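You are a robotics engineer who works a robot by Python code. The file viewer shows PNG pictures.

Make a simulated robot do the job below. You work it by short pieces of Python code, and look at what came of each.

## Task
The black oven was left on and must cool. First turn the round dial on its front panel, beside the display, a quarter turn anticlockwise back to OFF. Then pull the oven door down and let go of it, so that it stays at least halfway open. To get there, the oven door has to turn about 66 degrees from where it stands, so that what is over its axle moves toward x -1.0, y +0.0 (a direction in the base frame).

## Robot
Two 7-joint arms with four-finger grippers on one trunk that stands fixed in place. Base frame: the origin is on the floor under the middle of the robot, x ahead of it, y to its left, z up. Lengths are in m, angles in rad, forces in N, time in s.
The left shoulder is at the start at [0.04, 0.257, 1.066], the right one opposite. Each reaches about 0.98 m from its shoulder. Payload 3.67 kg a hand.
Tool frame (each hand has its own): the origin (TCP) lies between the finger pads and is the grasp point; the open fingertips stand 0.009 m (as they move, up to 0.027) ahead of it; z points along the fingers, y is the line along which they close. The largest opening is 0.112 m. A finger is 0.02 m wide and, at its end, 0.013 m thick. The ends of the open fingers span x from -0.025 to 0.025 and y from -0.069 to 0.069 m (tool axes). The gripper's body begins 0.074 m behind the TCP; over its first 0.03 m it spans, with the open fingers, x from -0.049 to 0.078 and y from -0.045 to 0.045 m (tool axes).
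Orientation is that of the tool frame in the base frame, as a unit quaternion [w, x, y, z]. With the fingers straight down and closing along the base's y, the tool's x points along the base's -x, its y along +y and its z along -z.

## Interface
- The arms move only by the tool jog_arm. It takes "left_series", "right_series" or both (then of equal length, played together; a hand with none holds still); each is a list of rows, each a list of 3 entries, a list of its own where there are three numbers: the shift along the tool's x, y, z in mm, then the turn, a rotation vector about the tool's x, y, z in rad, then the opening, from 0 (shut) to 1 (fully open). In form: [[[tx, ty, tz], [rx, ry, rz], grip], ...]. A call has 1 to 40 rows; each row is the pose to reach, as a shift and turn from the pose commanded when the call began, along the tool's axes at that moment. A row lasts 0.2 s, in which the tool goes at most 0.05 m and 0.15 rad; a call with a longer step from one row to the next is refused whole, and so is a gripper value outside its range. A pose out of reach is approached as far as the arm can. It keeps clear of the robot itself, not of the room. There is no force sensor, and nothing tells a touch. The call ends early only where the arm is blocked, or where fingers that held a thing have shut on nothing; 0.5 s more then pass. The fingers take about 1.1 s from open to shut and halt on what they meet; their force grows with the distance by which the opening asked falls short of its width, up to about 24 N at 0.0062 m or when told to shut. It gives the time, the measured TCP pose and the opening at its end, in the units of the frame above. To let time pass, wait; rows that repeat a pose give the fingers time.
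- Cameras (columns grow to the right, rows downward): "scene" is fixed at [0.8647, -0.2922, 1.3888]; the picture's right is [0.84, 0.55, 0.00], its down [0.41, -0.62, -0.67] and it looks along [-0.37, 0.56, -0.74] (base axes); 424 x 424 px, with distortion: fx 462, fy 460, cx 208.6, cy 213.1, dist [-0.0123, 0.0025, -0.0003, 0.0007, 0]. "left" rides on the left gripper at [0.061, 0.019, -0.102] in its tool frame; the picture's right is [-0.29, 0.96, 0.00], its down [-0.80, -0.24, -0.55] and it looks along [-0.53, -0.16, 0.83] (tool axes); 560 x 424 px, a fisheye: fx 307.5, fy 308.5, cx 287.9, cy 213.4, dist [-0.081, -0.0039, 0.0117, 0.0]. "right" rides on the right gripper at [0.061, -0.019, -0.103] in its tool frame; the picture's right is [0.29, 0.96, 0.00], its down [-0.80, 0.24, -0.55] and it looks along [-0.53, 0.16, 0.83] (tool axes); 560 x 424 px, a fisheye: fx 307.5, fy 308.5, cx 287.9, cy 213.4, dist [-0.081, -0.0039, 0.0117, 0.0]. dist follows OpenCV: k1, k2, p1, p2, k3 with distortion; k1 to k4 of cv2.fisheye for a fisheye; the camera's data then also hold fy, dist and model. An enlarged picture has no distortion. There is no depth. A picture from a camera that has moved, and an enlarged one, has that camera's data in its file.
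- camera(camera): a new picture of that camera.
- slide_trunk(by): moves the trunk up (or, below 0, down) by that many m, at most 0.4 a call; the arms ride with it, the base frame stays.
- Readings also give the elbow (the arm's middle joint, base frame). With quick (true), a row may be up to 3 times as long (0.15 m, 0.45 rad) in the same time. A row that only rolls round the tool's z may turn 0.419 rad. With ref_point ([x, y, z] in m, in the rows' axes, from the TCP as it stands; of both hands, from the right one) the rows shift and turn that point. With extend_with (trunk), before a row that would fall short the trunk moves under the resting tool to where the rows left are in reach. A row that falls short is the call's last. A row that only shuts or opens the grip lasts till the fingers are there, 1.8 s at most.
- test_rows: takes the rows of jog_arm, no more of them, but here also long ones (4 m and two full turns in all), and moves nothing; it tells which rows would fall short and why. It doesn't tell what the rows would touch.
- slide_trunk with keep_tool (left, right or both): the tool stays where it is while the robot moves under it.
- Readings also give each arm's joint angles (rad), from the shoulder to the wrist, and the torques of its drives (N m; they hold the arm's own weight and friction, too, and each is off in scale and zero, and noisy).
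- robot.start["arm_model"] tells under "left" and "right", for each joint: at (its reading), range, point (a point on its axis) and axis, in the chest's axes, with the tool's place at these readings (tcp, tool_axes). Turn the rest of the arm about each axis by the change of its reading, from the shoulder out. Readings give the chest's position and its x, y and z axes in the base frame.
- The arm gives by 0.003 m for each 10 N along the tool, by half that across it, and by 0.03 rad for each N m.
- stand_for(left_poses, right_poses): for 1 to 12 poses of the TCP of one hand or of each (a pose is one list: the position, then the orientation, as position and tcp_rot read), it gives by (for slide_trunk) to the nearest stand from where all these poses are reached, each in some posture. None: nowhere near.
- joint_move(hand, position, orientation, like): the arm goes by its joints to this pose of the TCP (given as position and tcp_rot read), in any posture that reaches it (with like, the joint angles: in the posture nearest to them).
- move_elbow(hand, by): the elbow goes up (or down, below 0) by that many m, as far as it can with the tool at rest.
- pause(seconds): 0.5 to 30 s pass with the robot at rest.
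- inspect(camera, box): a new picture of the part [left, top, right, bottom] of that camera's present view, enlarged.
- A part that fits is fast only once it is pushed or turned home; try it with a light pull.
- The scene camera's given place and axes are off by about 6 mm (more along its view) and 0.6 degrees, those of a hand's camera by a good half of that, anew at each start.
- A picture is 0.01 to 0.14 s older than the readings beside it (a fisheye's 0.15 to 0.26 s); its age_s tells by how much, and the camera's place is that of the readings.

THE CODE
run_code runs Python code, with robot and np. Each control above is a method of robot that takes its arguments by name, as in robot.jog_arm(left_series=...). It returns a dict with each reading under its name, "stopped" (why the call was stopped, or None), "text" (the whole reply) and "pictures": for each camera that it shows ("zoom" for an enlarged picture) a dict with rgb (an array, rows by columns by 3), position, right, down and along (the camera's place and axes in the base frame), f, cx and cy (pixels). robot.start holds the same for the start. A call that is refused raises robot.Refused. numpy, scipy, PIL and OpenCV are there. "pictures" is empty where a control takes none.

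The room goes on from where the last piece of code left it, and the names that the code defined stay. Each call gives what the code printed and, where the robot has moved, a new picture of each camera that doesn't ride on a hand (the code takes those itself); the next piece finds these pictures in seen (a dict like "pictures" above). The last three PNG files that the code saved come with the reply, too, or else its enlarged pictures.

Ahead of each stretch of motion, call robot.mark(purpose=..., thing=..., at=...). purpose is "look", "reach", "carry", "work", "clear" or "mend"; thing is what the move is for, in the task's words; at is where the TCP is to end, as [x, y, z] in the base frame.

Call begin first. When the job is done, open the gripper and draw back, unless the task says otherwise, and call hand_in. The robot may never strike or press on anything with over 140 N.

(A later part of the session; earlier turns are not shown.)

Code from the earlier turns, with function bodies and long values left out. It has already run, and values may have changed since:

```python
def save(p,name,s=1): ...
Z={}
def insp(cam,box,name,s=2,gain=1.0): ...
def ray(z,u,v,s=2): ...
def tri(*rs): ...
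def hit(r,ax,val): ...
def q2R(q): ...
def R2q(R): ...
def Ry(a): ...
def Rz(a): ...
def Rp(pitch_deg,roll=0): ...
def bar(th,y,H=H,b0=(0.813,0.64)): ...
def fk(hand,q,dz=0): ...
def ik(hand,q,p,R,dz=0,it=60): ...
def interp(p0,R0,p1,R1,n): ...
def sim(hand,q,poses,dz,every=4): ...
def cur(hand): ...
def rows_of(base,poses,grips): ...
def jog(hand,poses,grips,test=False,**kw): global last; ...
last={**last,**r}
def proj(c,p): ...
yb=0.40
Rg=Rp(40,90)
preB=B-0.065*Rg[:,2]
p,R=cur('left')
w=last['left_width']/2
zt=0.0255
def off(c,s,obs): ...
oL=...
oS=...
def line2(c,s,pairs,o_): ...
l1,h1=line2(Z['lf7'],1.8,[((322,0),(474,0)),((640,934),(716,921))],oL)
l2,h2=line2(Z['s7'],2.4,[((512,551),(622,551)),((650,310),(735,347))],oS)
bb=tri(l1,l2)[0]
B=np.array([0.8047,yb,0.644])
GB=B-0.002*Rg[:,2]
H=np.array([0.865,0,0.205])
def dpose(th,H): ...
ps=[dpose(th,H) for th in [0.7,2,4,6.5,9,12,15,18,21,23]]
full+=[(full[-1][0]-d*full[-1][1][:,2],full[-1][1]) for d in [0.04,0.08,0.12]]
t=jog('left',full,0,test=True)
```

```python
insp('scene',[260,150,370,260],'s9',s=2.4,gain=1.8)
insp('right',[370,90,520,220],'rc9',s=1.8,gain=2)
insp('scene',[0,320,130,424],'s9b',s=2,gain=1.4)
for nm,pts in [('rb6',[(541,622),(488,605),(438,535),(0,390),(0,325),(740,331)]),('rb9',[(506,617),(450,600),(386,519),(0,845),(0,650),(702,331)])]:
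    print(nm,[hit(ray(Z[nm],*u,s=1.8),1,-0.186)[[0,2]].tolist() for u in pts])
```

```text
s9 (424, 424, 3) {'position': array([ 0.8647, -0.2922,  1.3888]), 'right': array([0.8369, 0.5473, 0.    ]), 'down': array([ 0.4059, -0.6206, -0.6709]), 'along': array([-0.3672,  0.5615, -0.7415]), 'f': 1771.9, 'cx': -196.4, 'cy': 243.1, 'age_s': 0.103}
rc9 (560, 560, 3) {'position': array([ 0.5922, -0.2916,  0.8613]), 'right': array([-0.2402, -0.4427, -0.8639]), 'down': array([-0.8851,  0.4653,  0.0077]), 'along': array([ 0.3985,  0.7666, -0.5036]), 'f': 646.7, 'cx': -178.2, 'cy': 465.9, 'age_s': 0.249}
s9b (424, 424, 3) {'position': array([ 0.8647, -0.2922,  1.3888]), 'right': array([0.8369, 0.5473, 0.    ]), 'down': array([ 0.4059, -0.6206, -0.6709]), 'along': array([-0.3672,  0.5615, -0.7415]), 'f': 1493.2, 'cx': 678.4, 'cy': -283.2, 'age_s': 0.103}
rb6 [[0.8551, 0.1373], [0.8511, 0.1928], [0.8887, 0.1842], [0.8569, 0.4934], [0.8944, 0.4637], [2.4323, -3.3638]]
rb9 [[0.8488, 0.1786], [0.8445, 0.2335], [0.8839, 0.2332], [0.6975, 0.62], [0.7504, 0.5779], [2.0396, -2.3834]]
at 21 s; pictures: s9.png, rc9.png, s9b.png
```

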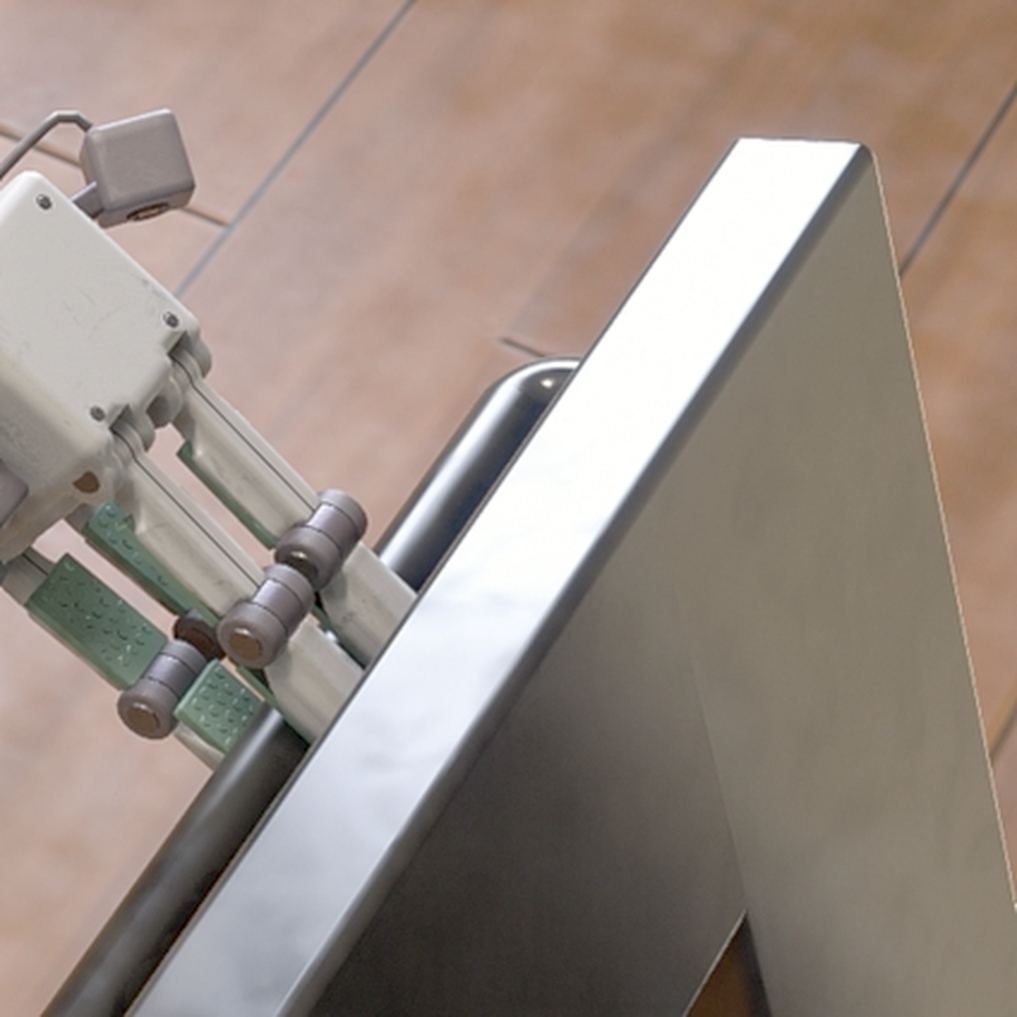

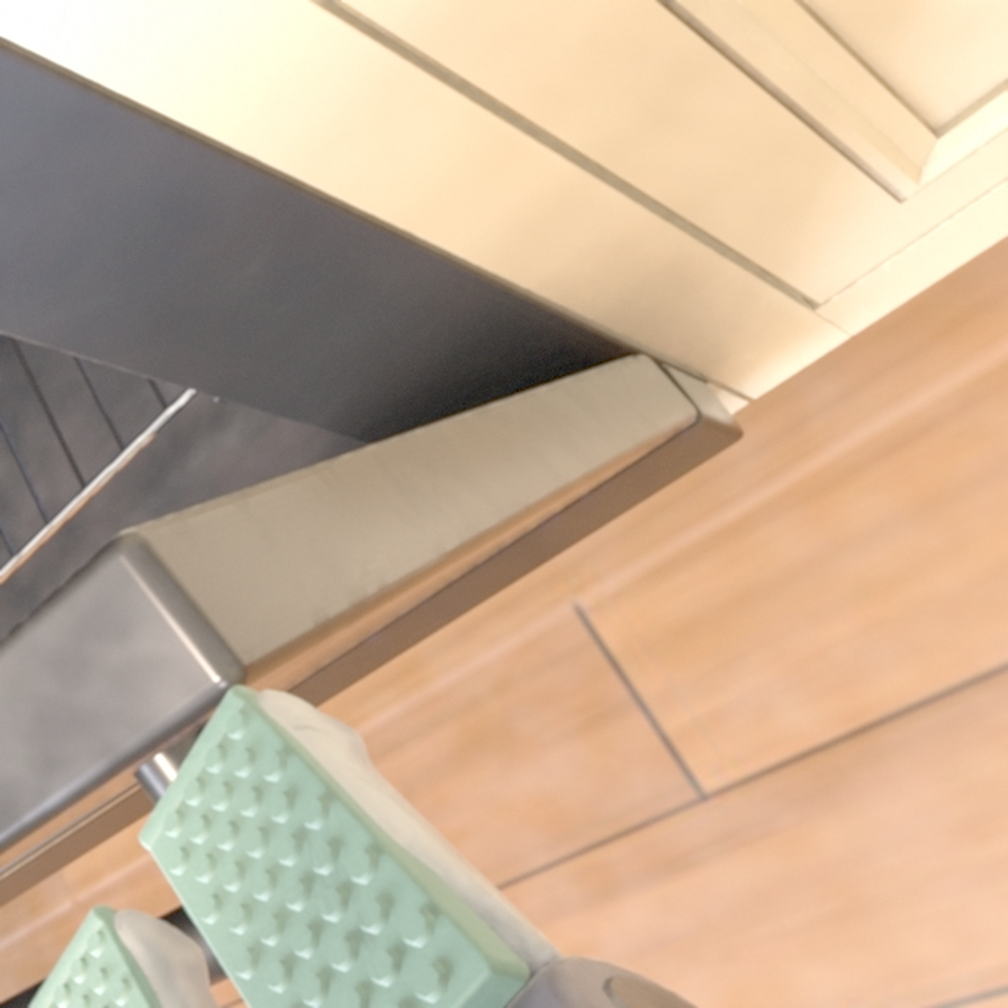

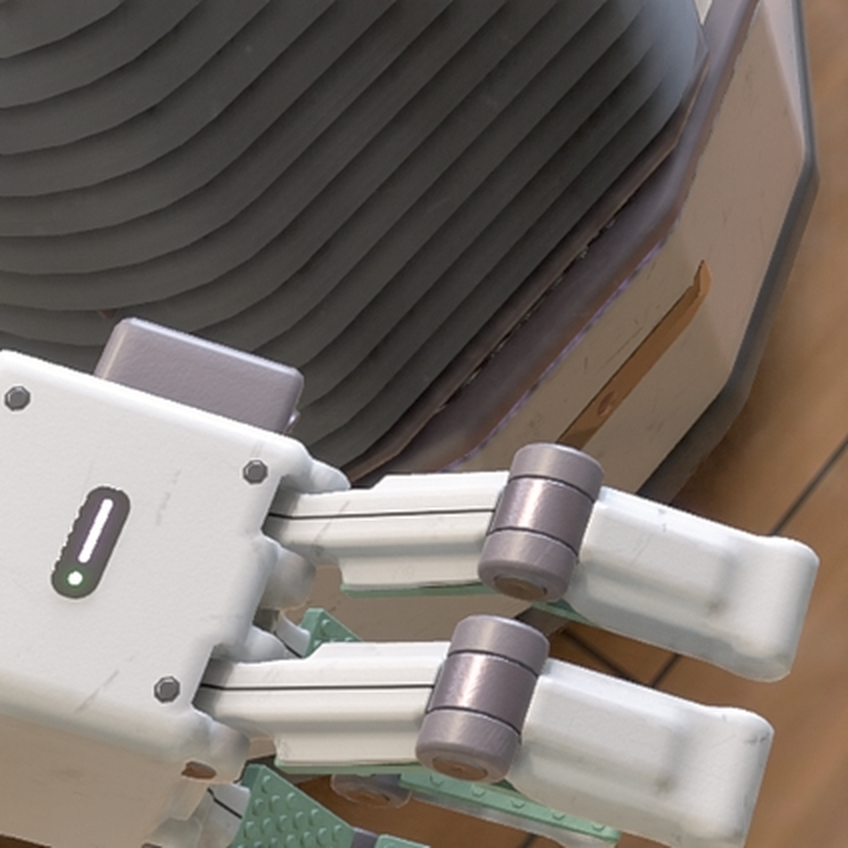

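```python
r0=ray(Z['s7'],708,303,s=2.4);r1=ray(Z['s9'],543,398,s=2.4)
a=hit((r0[0]+oS,r0[1]),2,0.644);b=hit((r1[0]+oS,r1[1]),1,a[1]);print(a,b)
p,R=cur('left');bn=p+0.0055*R[:,2];print(bn)
for hx in [0.852,0.865,0.87,0.875,0.888]:
  for hz in [0.205,0.22]:
    h=np.array([hx,hz]);f=lambda q:np.linalg.norm(q[[0,2]]-h);g=lambda q:np.degrees(np.arctan2(hx-q[0],q[2]-hz))
    print(hx,hz,round(f(b)-f(a),4),round(f(bn)-f(B),4),round(g(b)-g(a),1))
for u in [(738,139),(872,143)]:
    r=ray(Z['s9'],*u,s=2.4);print(hit((r[0]+oS,r[1]),1,a[1]+0.049))
r=ray(Z['s9'],1016,908,s=2.4);print(hit((r[0]+oS,r[1]),1,a[1]+0.049))
```

```text
[0.8054 0.5215 0.644 ] [0.6515 0.5215 0.5897]
[0.64642055 0.39949604 0.58745193]
0.852 0.205 -0.0077 -0.0073 21.5
0.852 0.22 -0.006 -0.0056 22.2
0.865 0.205 -0.0031 -0.0026 21.3
0.865 0.22 -0.0012 -0.0007 22.0
0.87 0.205 -0.0013 -0.0008 21.2
0.87 0.22 0.0005 0.0011 21.9
0.875 0.205 0.0004 0.001 21.1
0.875 0.22 0.0023 0.003 21.8
0.888 0.205 0.0049 0.0055 20.9
0.888 0.22 0.0069 0.0076 21.6
[0.6717 0.5705 0.6545]
[0.7044 0.5705 0.6693]
[0.8073 0.5705 0.4268]
at 21 s; pictures: none, as the robot has not moved
```

```python
H=np.array([0.870,0,0.212])
def dpose(th,H):
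    R=Rp(40-30*th/66,90); b=H+Ry(-np.radians(th))@(B-H); return (b-0.004*R[:,2],R)
ths=[24.5,27,30.5,34,37.5,41,44.5,48,51.5,55,58,60.5,62.5,64,65.2,66]
ps=[dpose(th,H) for th in ths]
t=jog('left',ps,0,test=True)
if 'every row' in t['text']:
    robot.mark(purpose='work',thing='the oven door',at=ps[-1][0].tolist())
    jog('left',ps,0)
    insp('left',[150,50,420,320],'lf10',s=1.8,gain=2)
    insp('scene',[130,150,290,310],'s10',s=2.4,gain=1.8)
    P6=robot.camera(camera='right')['pictures']['right'];save(P6,'right.png',1.6)
    p,R=cur('left');bn=p+0.0055*R[:,2]
    g=lambda q:np.degrees(np.arctan2(H[0]-q[0],q[2]-H[2]));print('angle',g(bn)-g(B),np.linalg.norm((bn-H)[[0,2]]),np.linalg.norm((B-H)[[0,2]]))
```

```text
TEST every row is in reach
t: 24.7
left_position: [0.4491, 0.399, 0.3345]
left_tcp_rot: [0.46, 0.54, 0.537, 0.457]
left_width: 0.0211
left_joint angles: [0.166, 1.019, -1.346, 1.466, -1.443, -1.056, 1.073]
left_joint torques: [0.69, 15.76, -1.92, 4.42, -0.07, 0.87, 0.08]
left_elbow: [0.0797, 0.5363, 0.7167]
right_position: [0.6425, -0.2011, 0.8003]
right_tcp_rot: [-0.451, 0.714, -0.449, 0.292]
right_width: 0.1115
right_joint angles: [2.1, 1.161, -2.225, 2.135, 0.574, -0.475, -0.342]
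right_joint torques: [20.07, -4.25, 13.66, -1.65, -1.23, 0.48, -0.11]
right_elbow: [0.1917, -0.5667, 0.9877]
left joints allow a turn about the tool's z of: [4.014, -1.92]
trunk travel left (down, up): [-0.046, 0.468]
chest position: [0.0019, 0.0001, 0.9235]
chest axes: [[1.0, 0.0, -0.003], [0.0, 1.0, 0.0], [0.003, 0.0, 1.0]]
err mm [ 4.3 -1.   5.7] rot [-0.0005 -0.0144 -0.006 ]
lf10 (560, 560, 3) {'position': array([0.3508, 0.4631, 0.3685]), 'right': array([ 0.1504, -0.2895,  0.9453]), 'down': array([-0.5905, -0.7932, -0.1489]), 'along': array([ 0.7929, -0.5358, -0.2902]), 'f': 502.9, 'cx': 287.2, 'cy': 348.6, 'age_s': 0.168}
s10 (424, 424, 3) {'position': array([ 0.8647, -0.2922,  1.3888]), 'right': array([0.8369, 0.5473, 0.    ]), 'down': array([ 0.4059, -0.6206, -0.6709]), 'along': array([-0.3672,  0.5615, -0.7415]), 'f': 1217.7, 'cx': 208.3, 'cy': 167.0, 'age_s': 0.119}
angle 65.08775671031758 0.43290630255661205 0.4369074158217048
at 25 s; pictures: scene, lf10.png, s10.png, right.png
```

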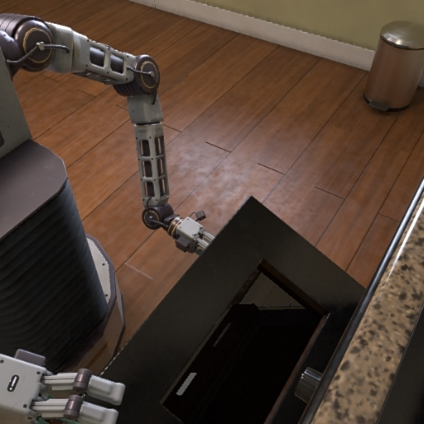

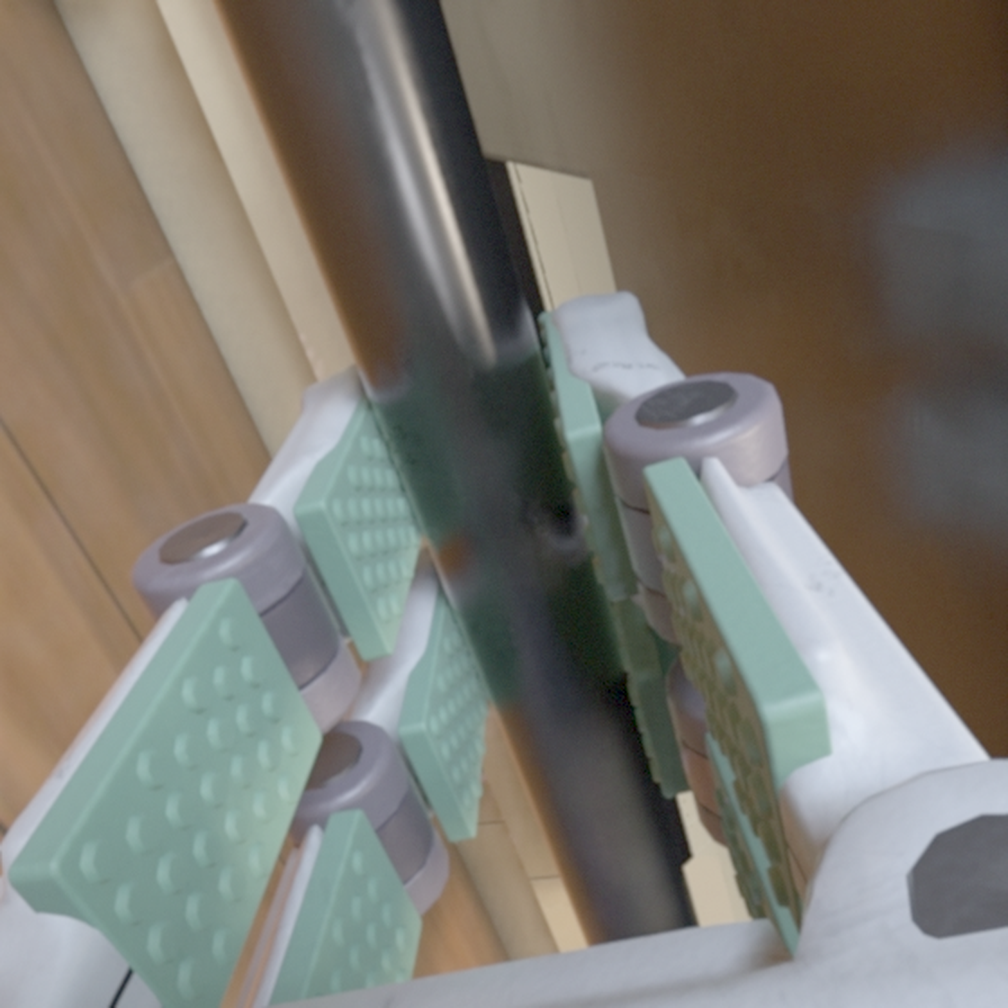

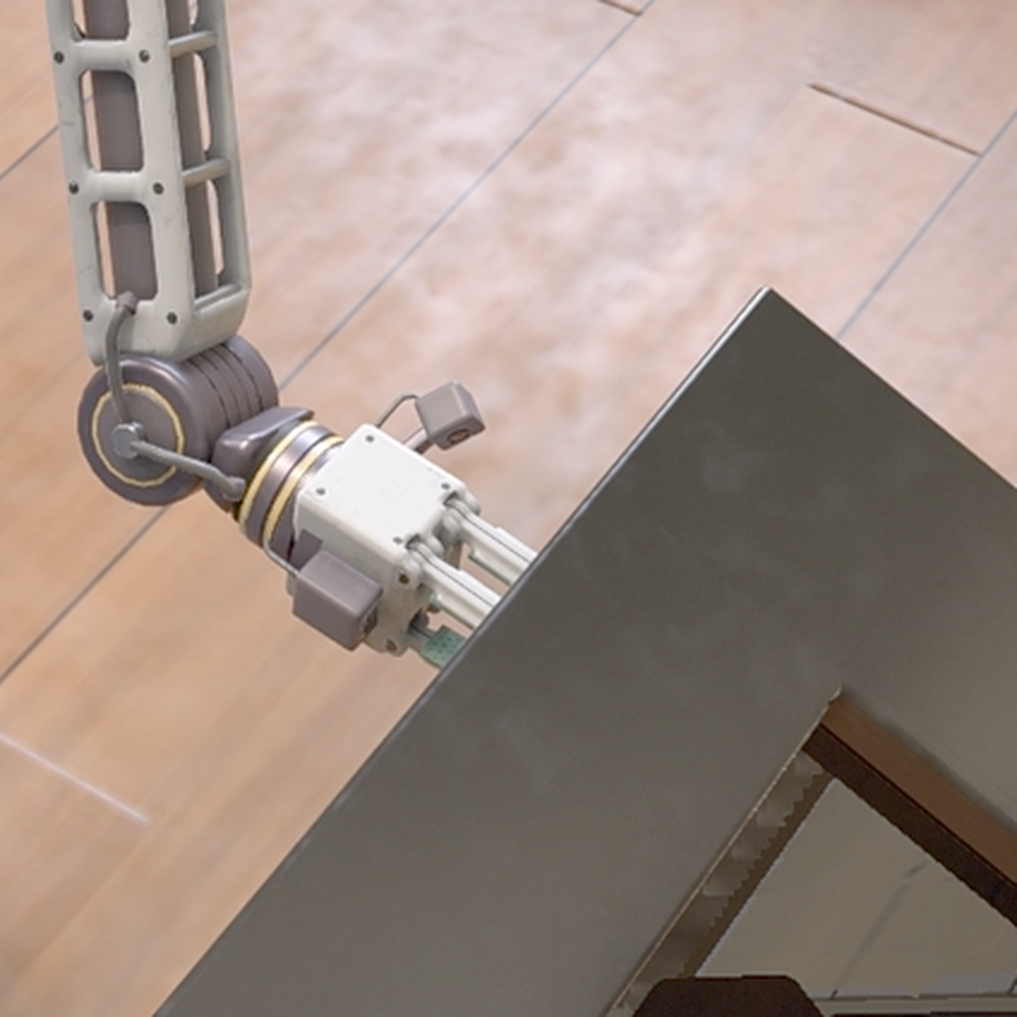

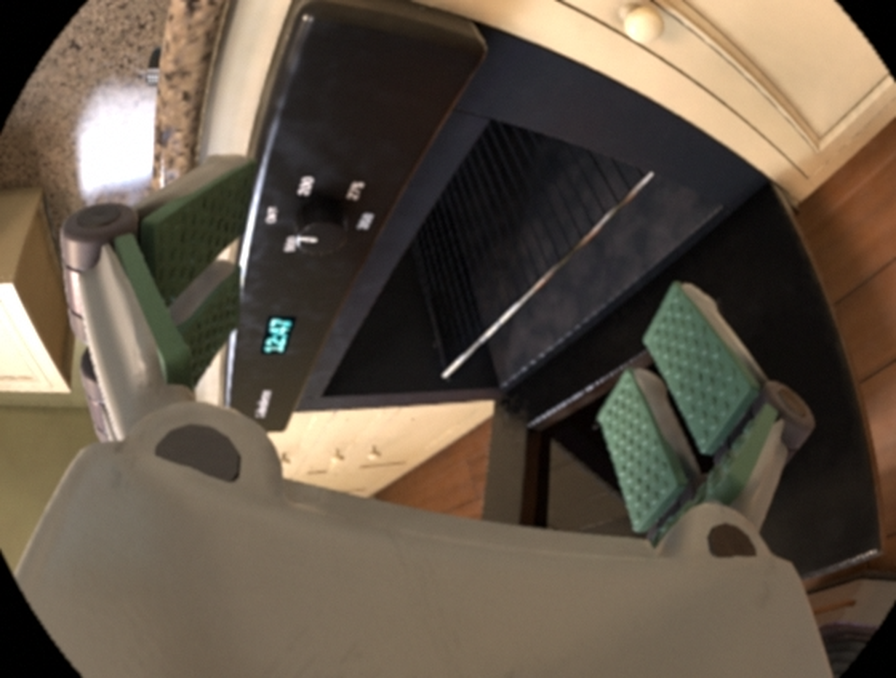

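```python
def door_angle(c,u1,u2,s=2.4):
    a,b=[hit((ray(c,*u,s=s)[0]+oS,ray(c,*u,s=s)[1]),1,0.5705) for u in (u1,u2)]
    return a,np.degrees(np.arctan2(b[0]-a[0],a[2]-b[2])),g(a)-g(np.array([0.888,0,0.695]))
print(door_angle(Z['s10'],(770,288),(1016,495)))
p,R=cur('left');Rr=Rp(10,90);p1=p+[-0.001,0,-0.002];zt_=Rr[:,2]
ps=[(p1,Rr),(p1-0.008*zt_,Rr),(p1-0.03*zt_,Rr),(p1-0.06*zt_,Rr),(p1-0.09*zt_+[0,0.01,0],Rr),(p1-0.115*zt_+[0,0.025,0.01],Rp(13,90)),(p1-0.13*zt_+[0,0.04,0.035],Rp(18,90)),(p1-0.135*zt_+[0,0.05,0.06],Rp(23,90))]
gr=[0.36,0.38,0.38,0.38,0.42,0.6,0.8,1]
t=jog('left',ps,gr,test=True)
if 'every row' in t['text']:
    robot.mark(purpose='clear',thing='the oven door',at=ps[-1][0].tolist())
    jog('left',[(p1,Rr)]+ps,[0.2]+gr)
    insp('scene',[130,150,290,310],'s11',s=2.4,gain=1.8)
    save(robot.camera(camera='left')['pictures']['left'],'left.png',1.6)
    insp('right',[126,94,266,234],'rd11',s=1.6,gain=1.6)
```

```text
(array([0.4473, 0.5705, 0.4255]), np.float64(65.73870914752223), np.float64(65.33654114130695))
TEST every row is in reach
t: 26.9
left_position: [0.3145, 0.4482, 0.4176]
left_tcp_rot: [0.389, 0.59, 0.59, 0.389]
left_width: 0.1118
left_joint angles: [-0.024, 1.504, -1.377, 1.986, -1.293, -1.066, 1.014]
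left_joint torques: [4.14, 22.58, 3.58, 6.15, -0.66, -1.78, 0.05]
left_elbow: [0.0444, 0.6058, 0.8717]
right_position: [0.6425, -0.2009, 0.8001]
right_tcp_rot: [-0.451, 0.714, -0.449, 0.292]
right_width: 0.1115
right_joint angles: [2.098, 1.159, -2.225, 2.135, 0.574, -0.475, -0.342]
right_joint torques: [20.79, -3.62, 13.68, -2.05, -1.03, 0.59, -0.13]
right_elbow: [0.1908, -0.5686, 0.9905]
left joints allow a turn about the tool's z of: [4.014, -1.92]
trunk travel left (down, up): [-0.046, 0.468]
chest position: [0.0016, 0.0003, 0.9235]
chest axes: [[1.0, 0.0, -0.0028], [0.0, 1.0, -0.0003], [0.0028, 0.0003, 1.0]]
err mm [-0.7 -0.8  1.7] rot [ 0.      0.0036 -0.    ]
s11 (424, 424, 3) {'position': array([ 0.8647, -0.2922,  1.3888]), 'right': array([0.8369, 0.5473, 0.    ]), 'down': array([ 0.4059, -0.6206, -0.6709]), 'along': array([-0.3672,  0.5615, -0.7415]), 'f': 1217.7, 'cx': 208.3, 'cy': 167.0, 'age_s': 0.113}
rd11 (560, 560, 3) {'position': array([ 0.5922, -0.2919,  0.8612]), 'right': array([-0.2405, -0.4427, -0.8638]), 'down': array([-0.8849,  0.4657,  0.0077]), 'along': array([ 0.3988,  0.7663, -0.5037]), 'f': 968.2, 'cx': 628.8, 'cy': 474.3, 'age_s': 0.259}
at 27 s; pictures: scene, s11.png, left.png, rd11.png
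```

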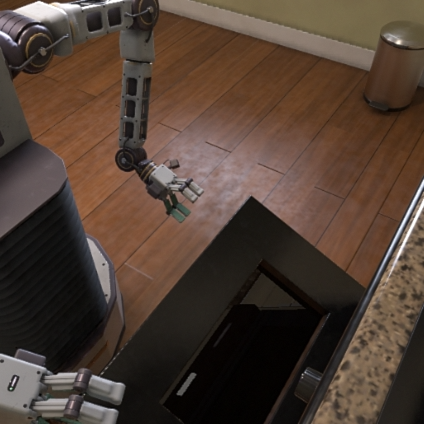

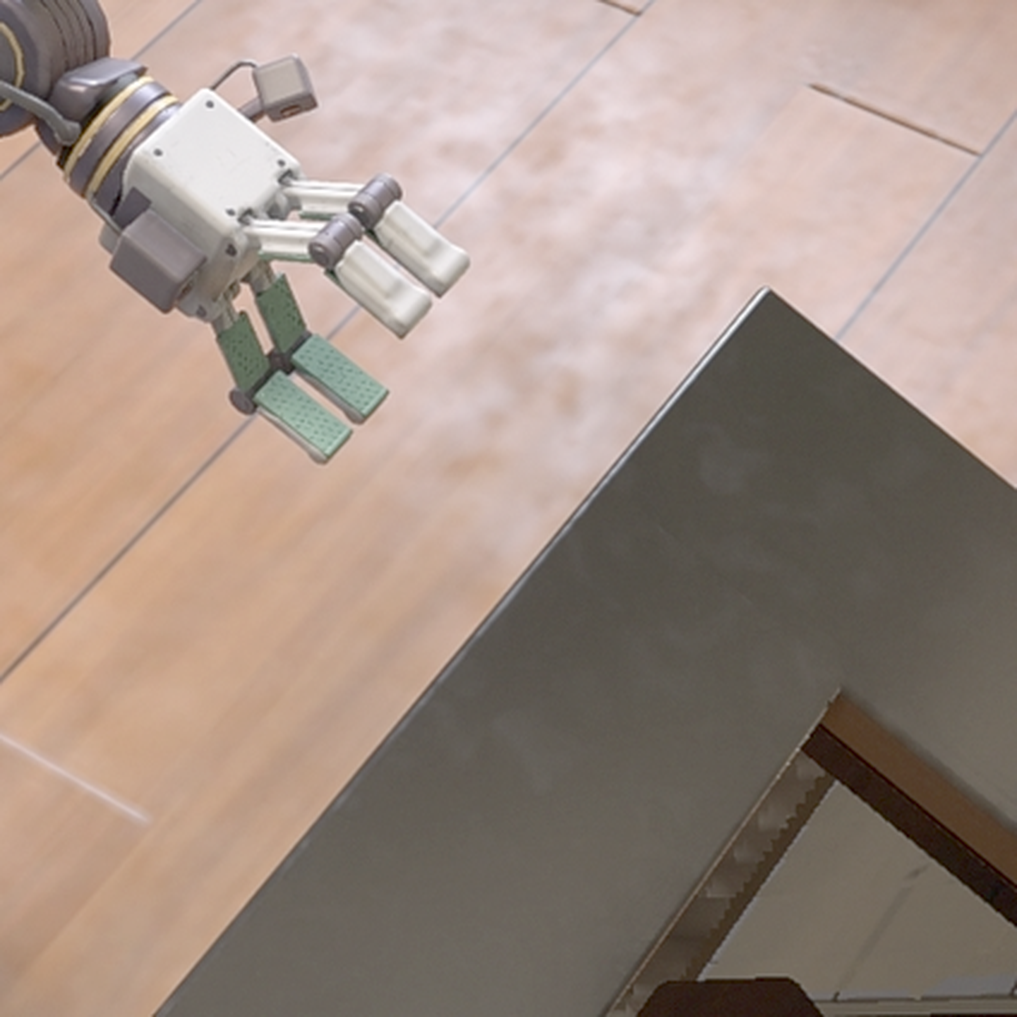

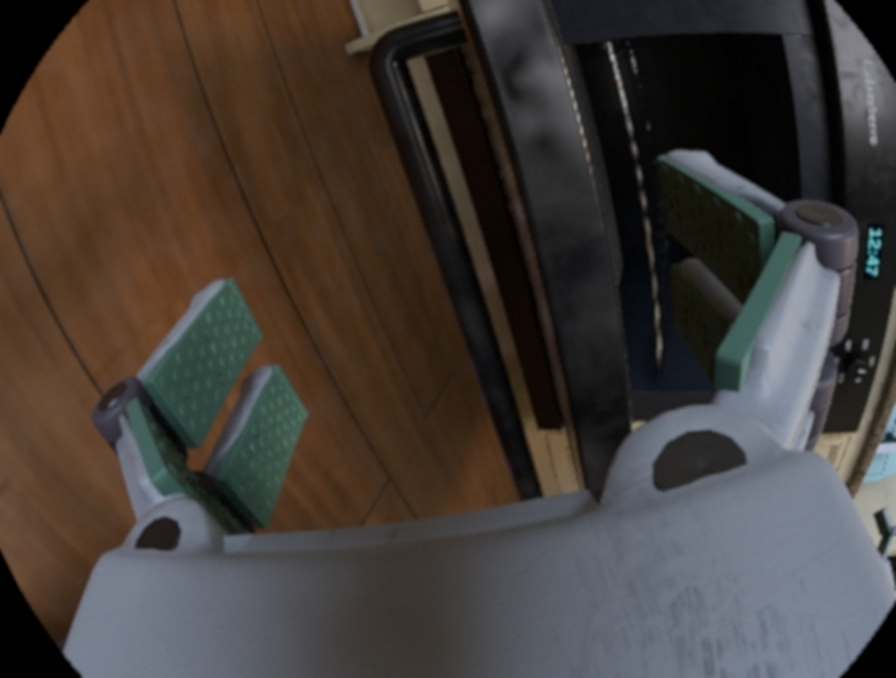

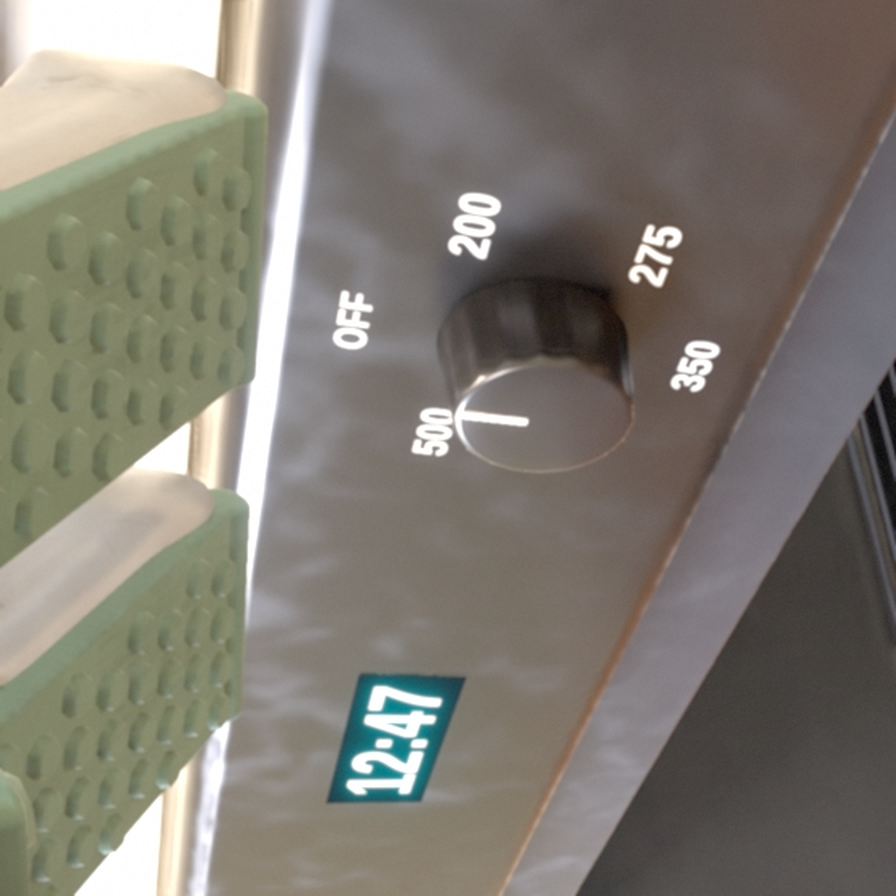

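Request:
hand_in()

```text
Handed in.
```

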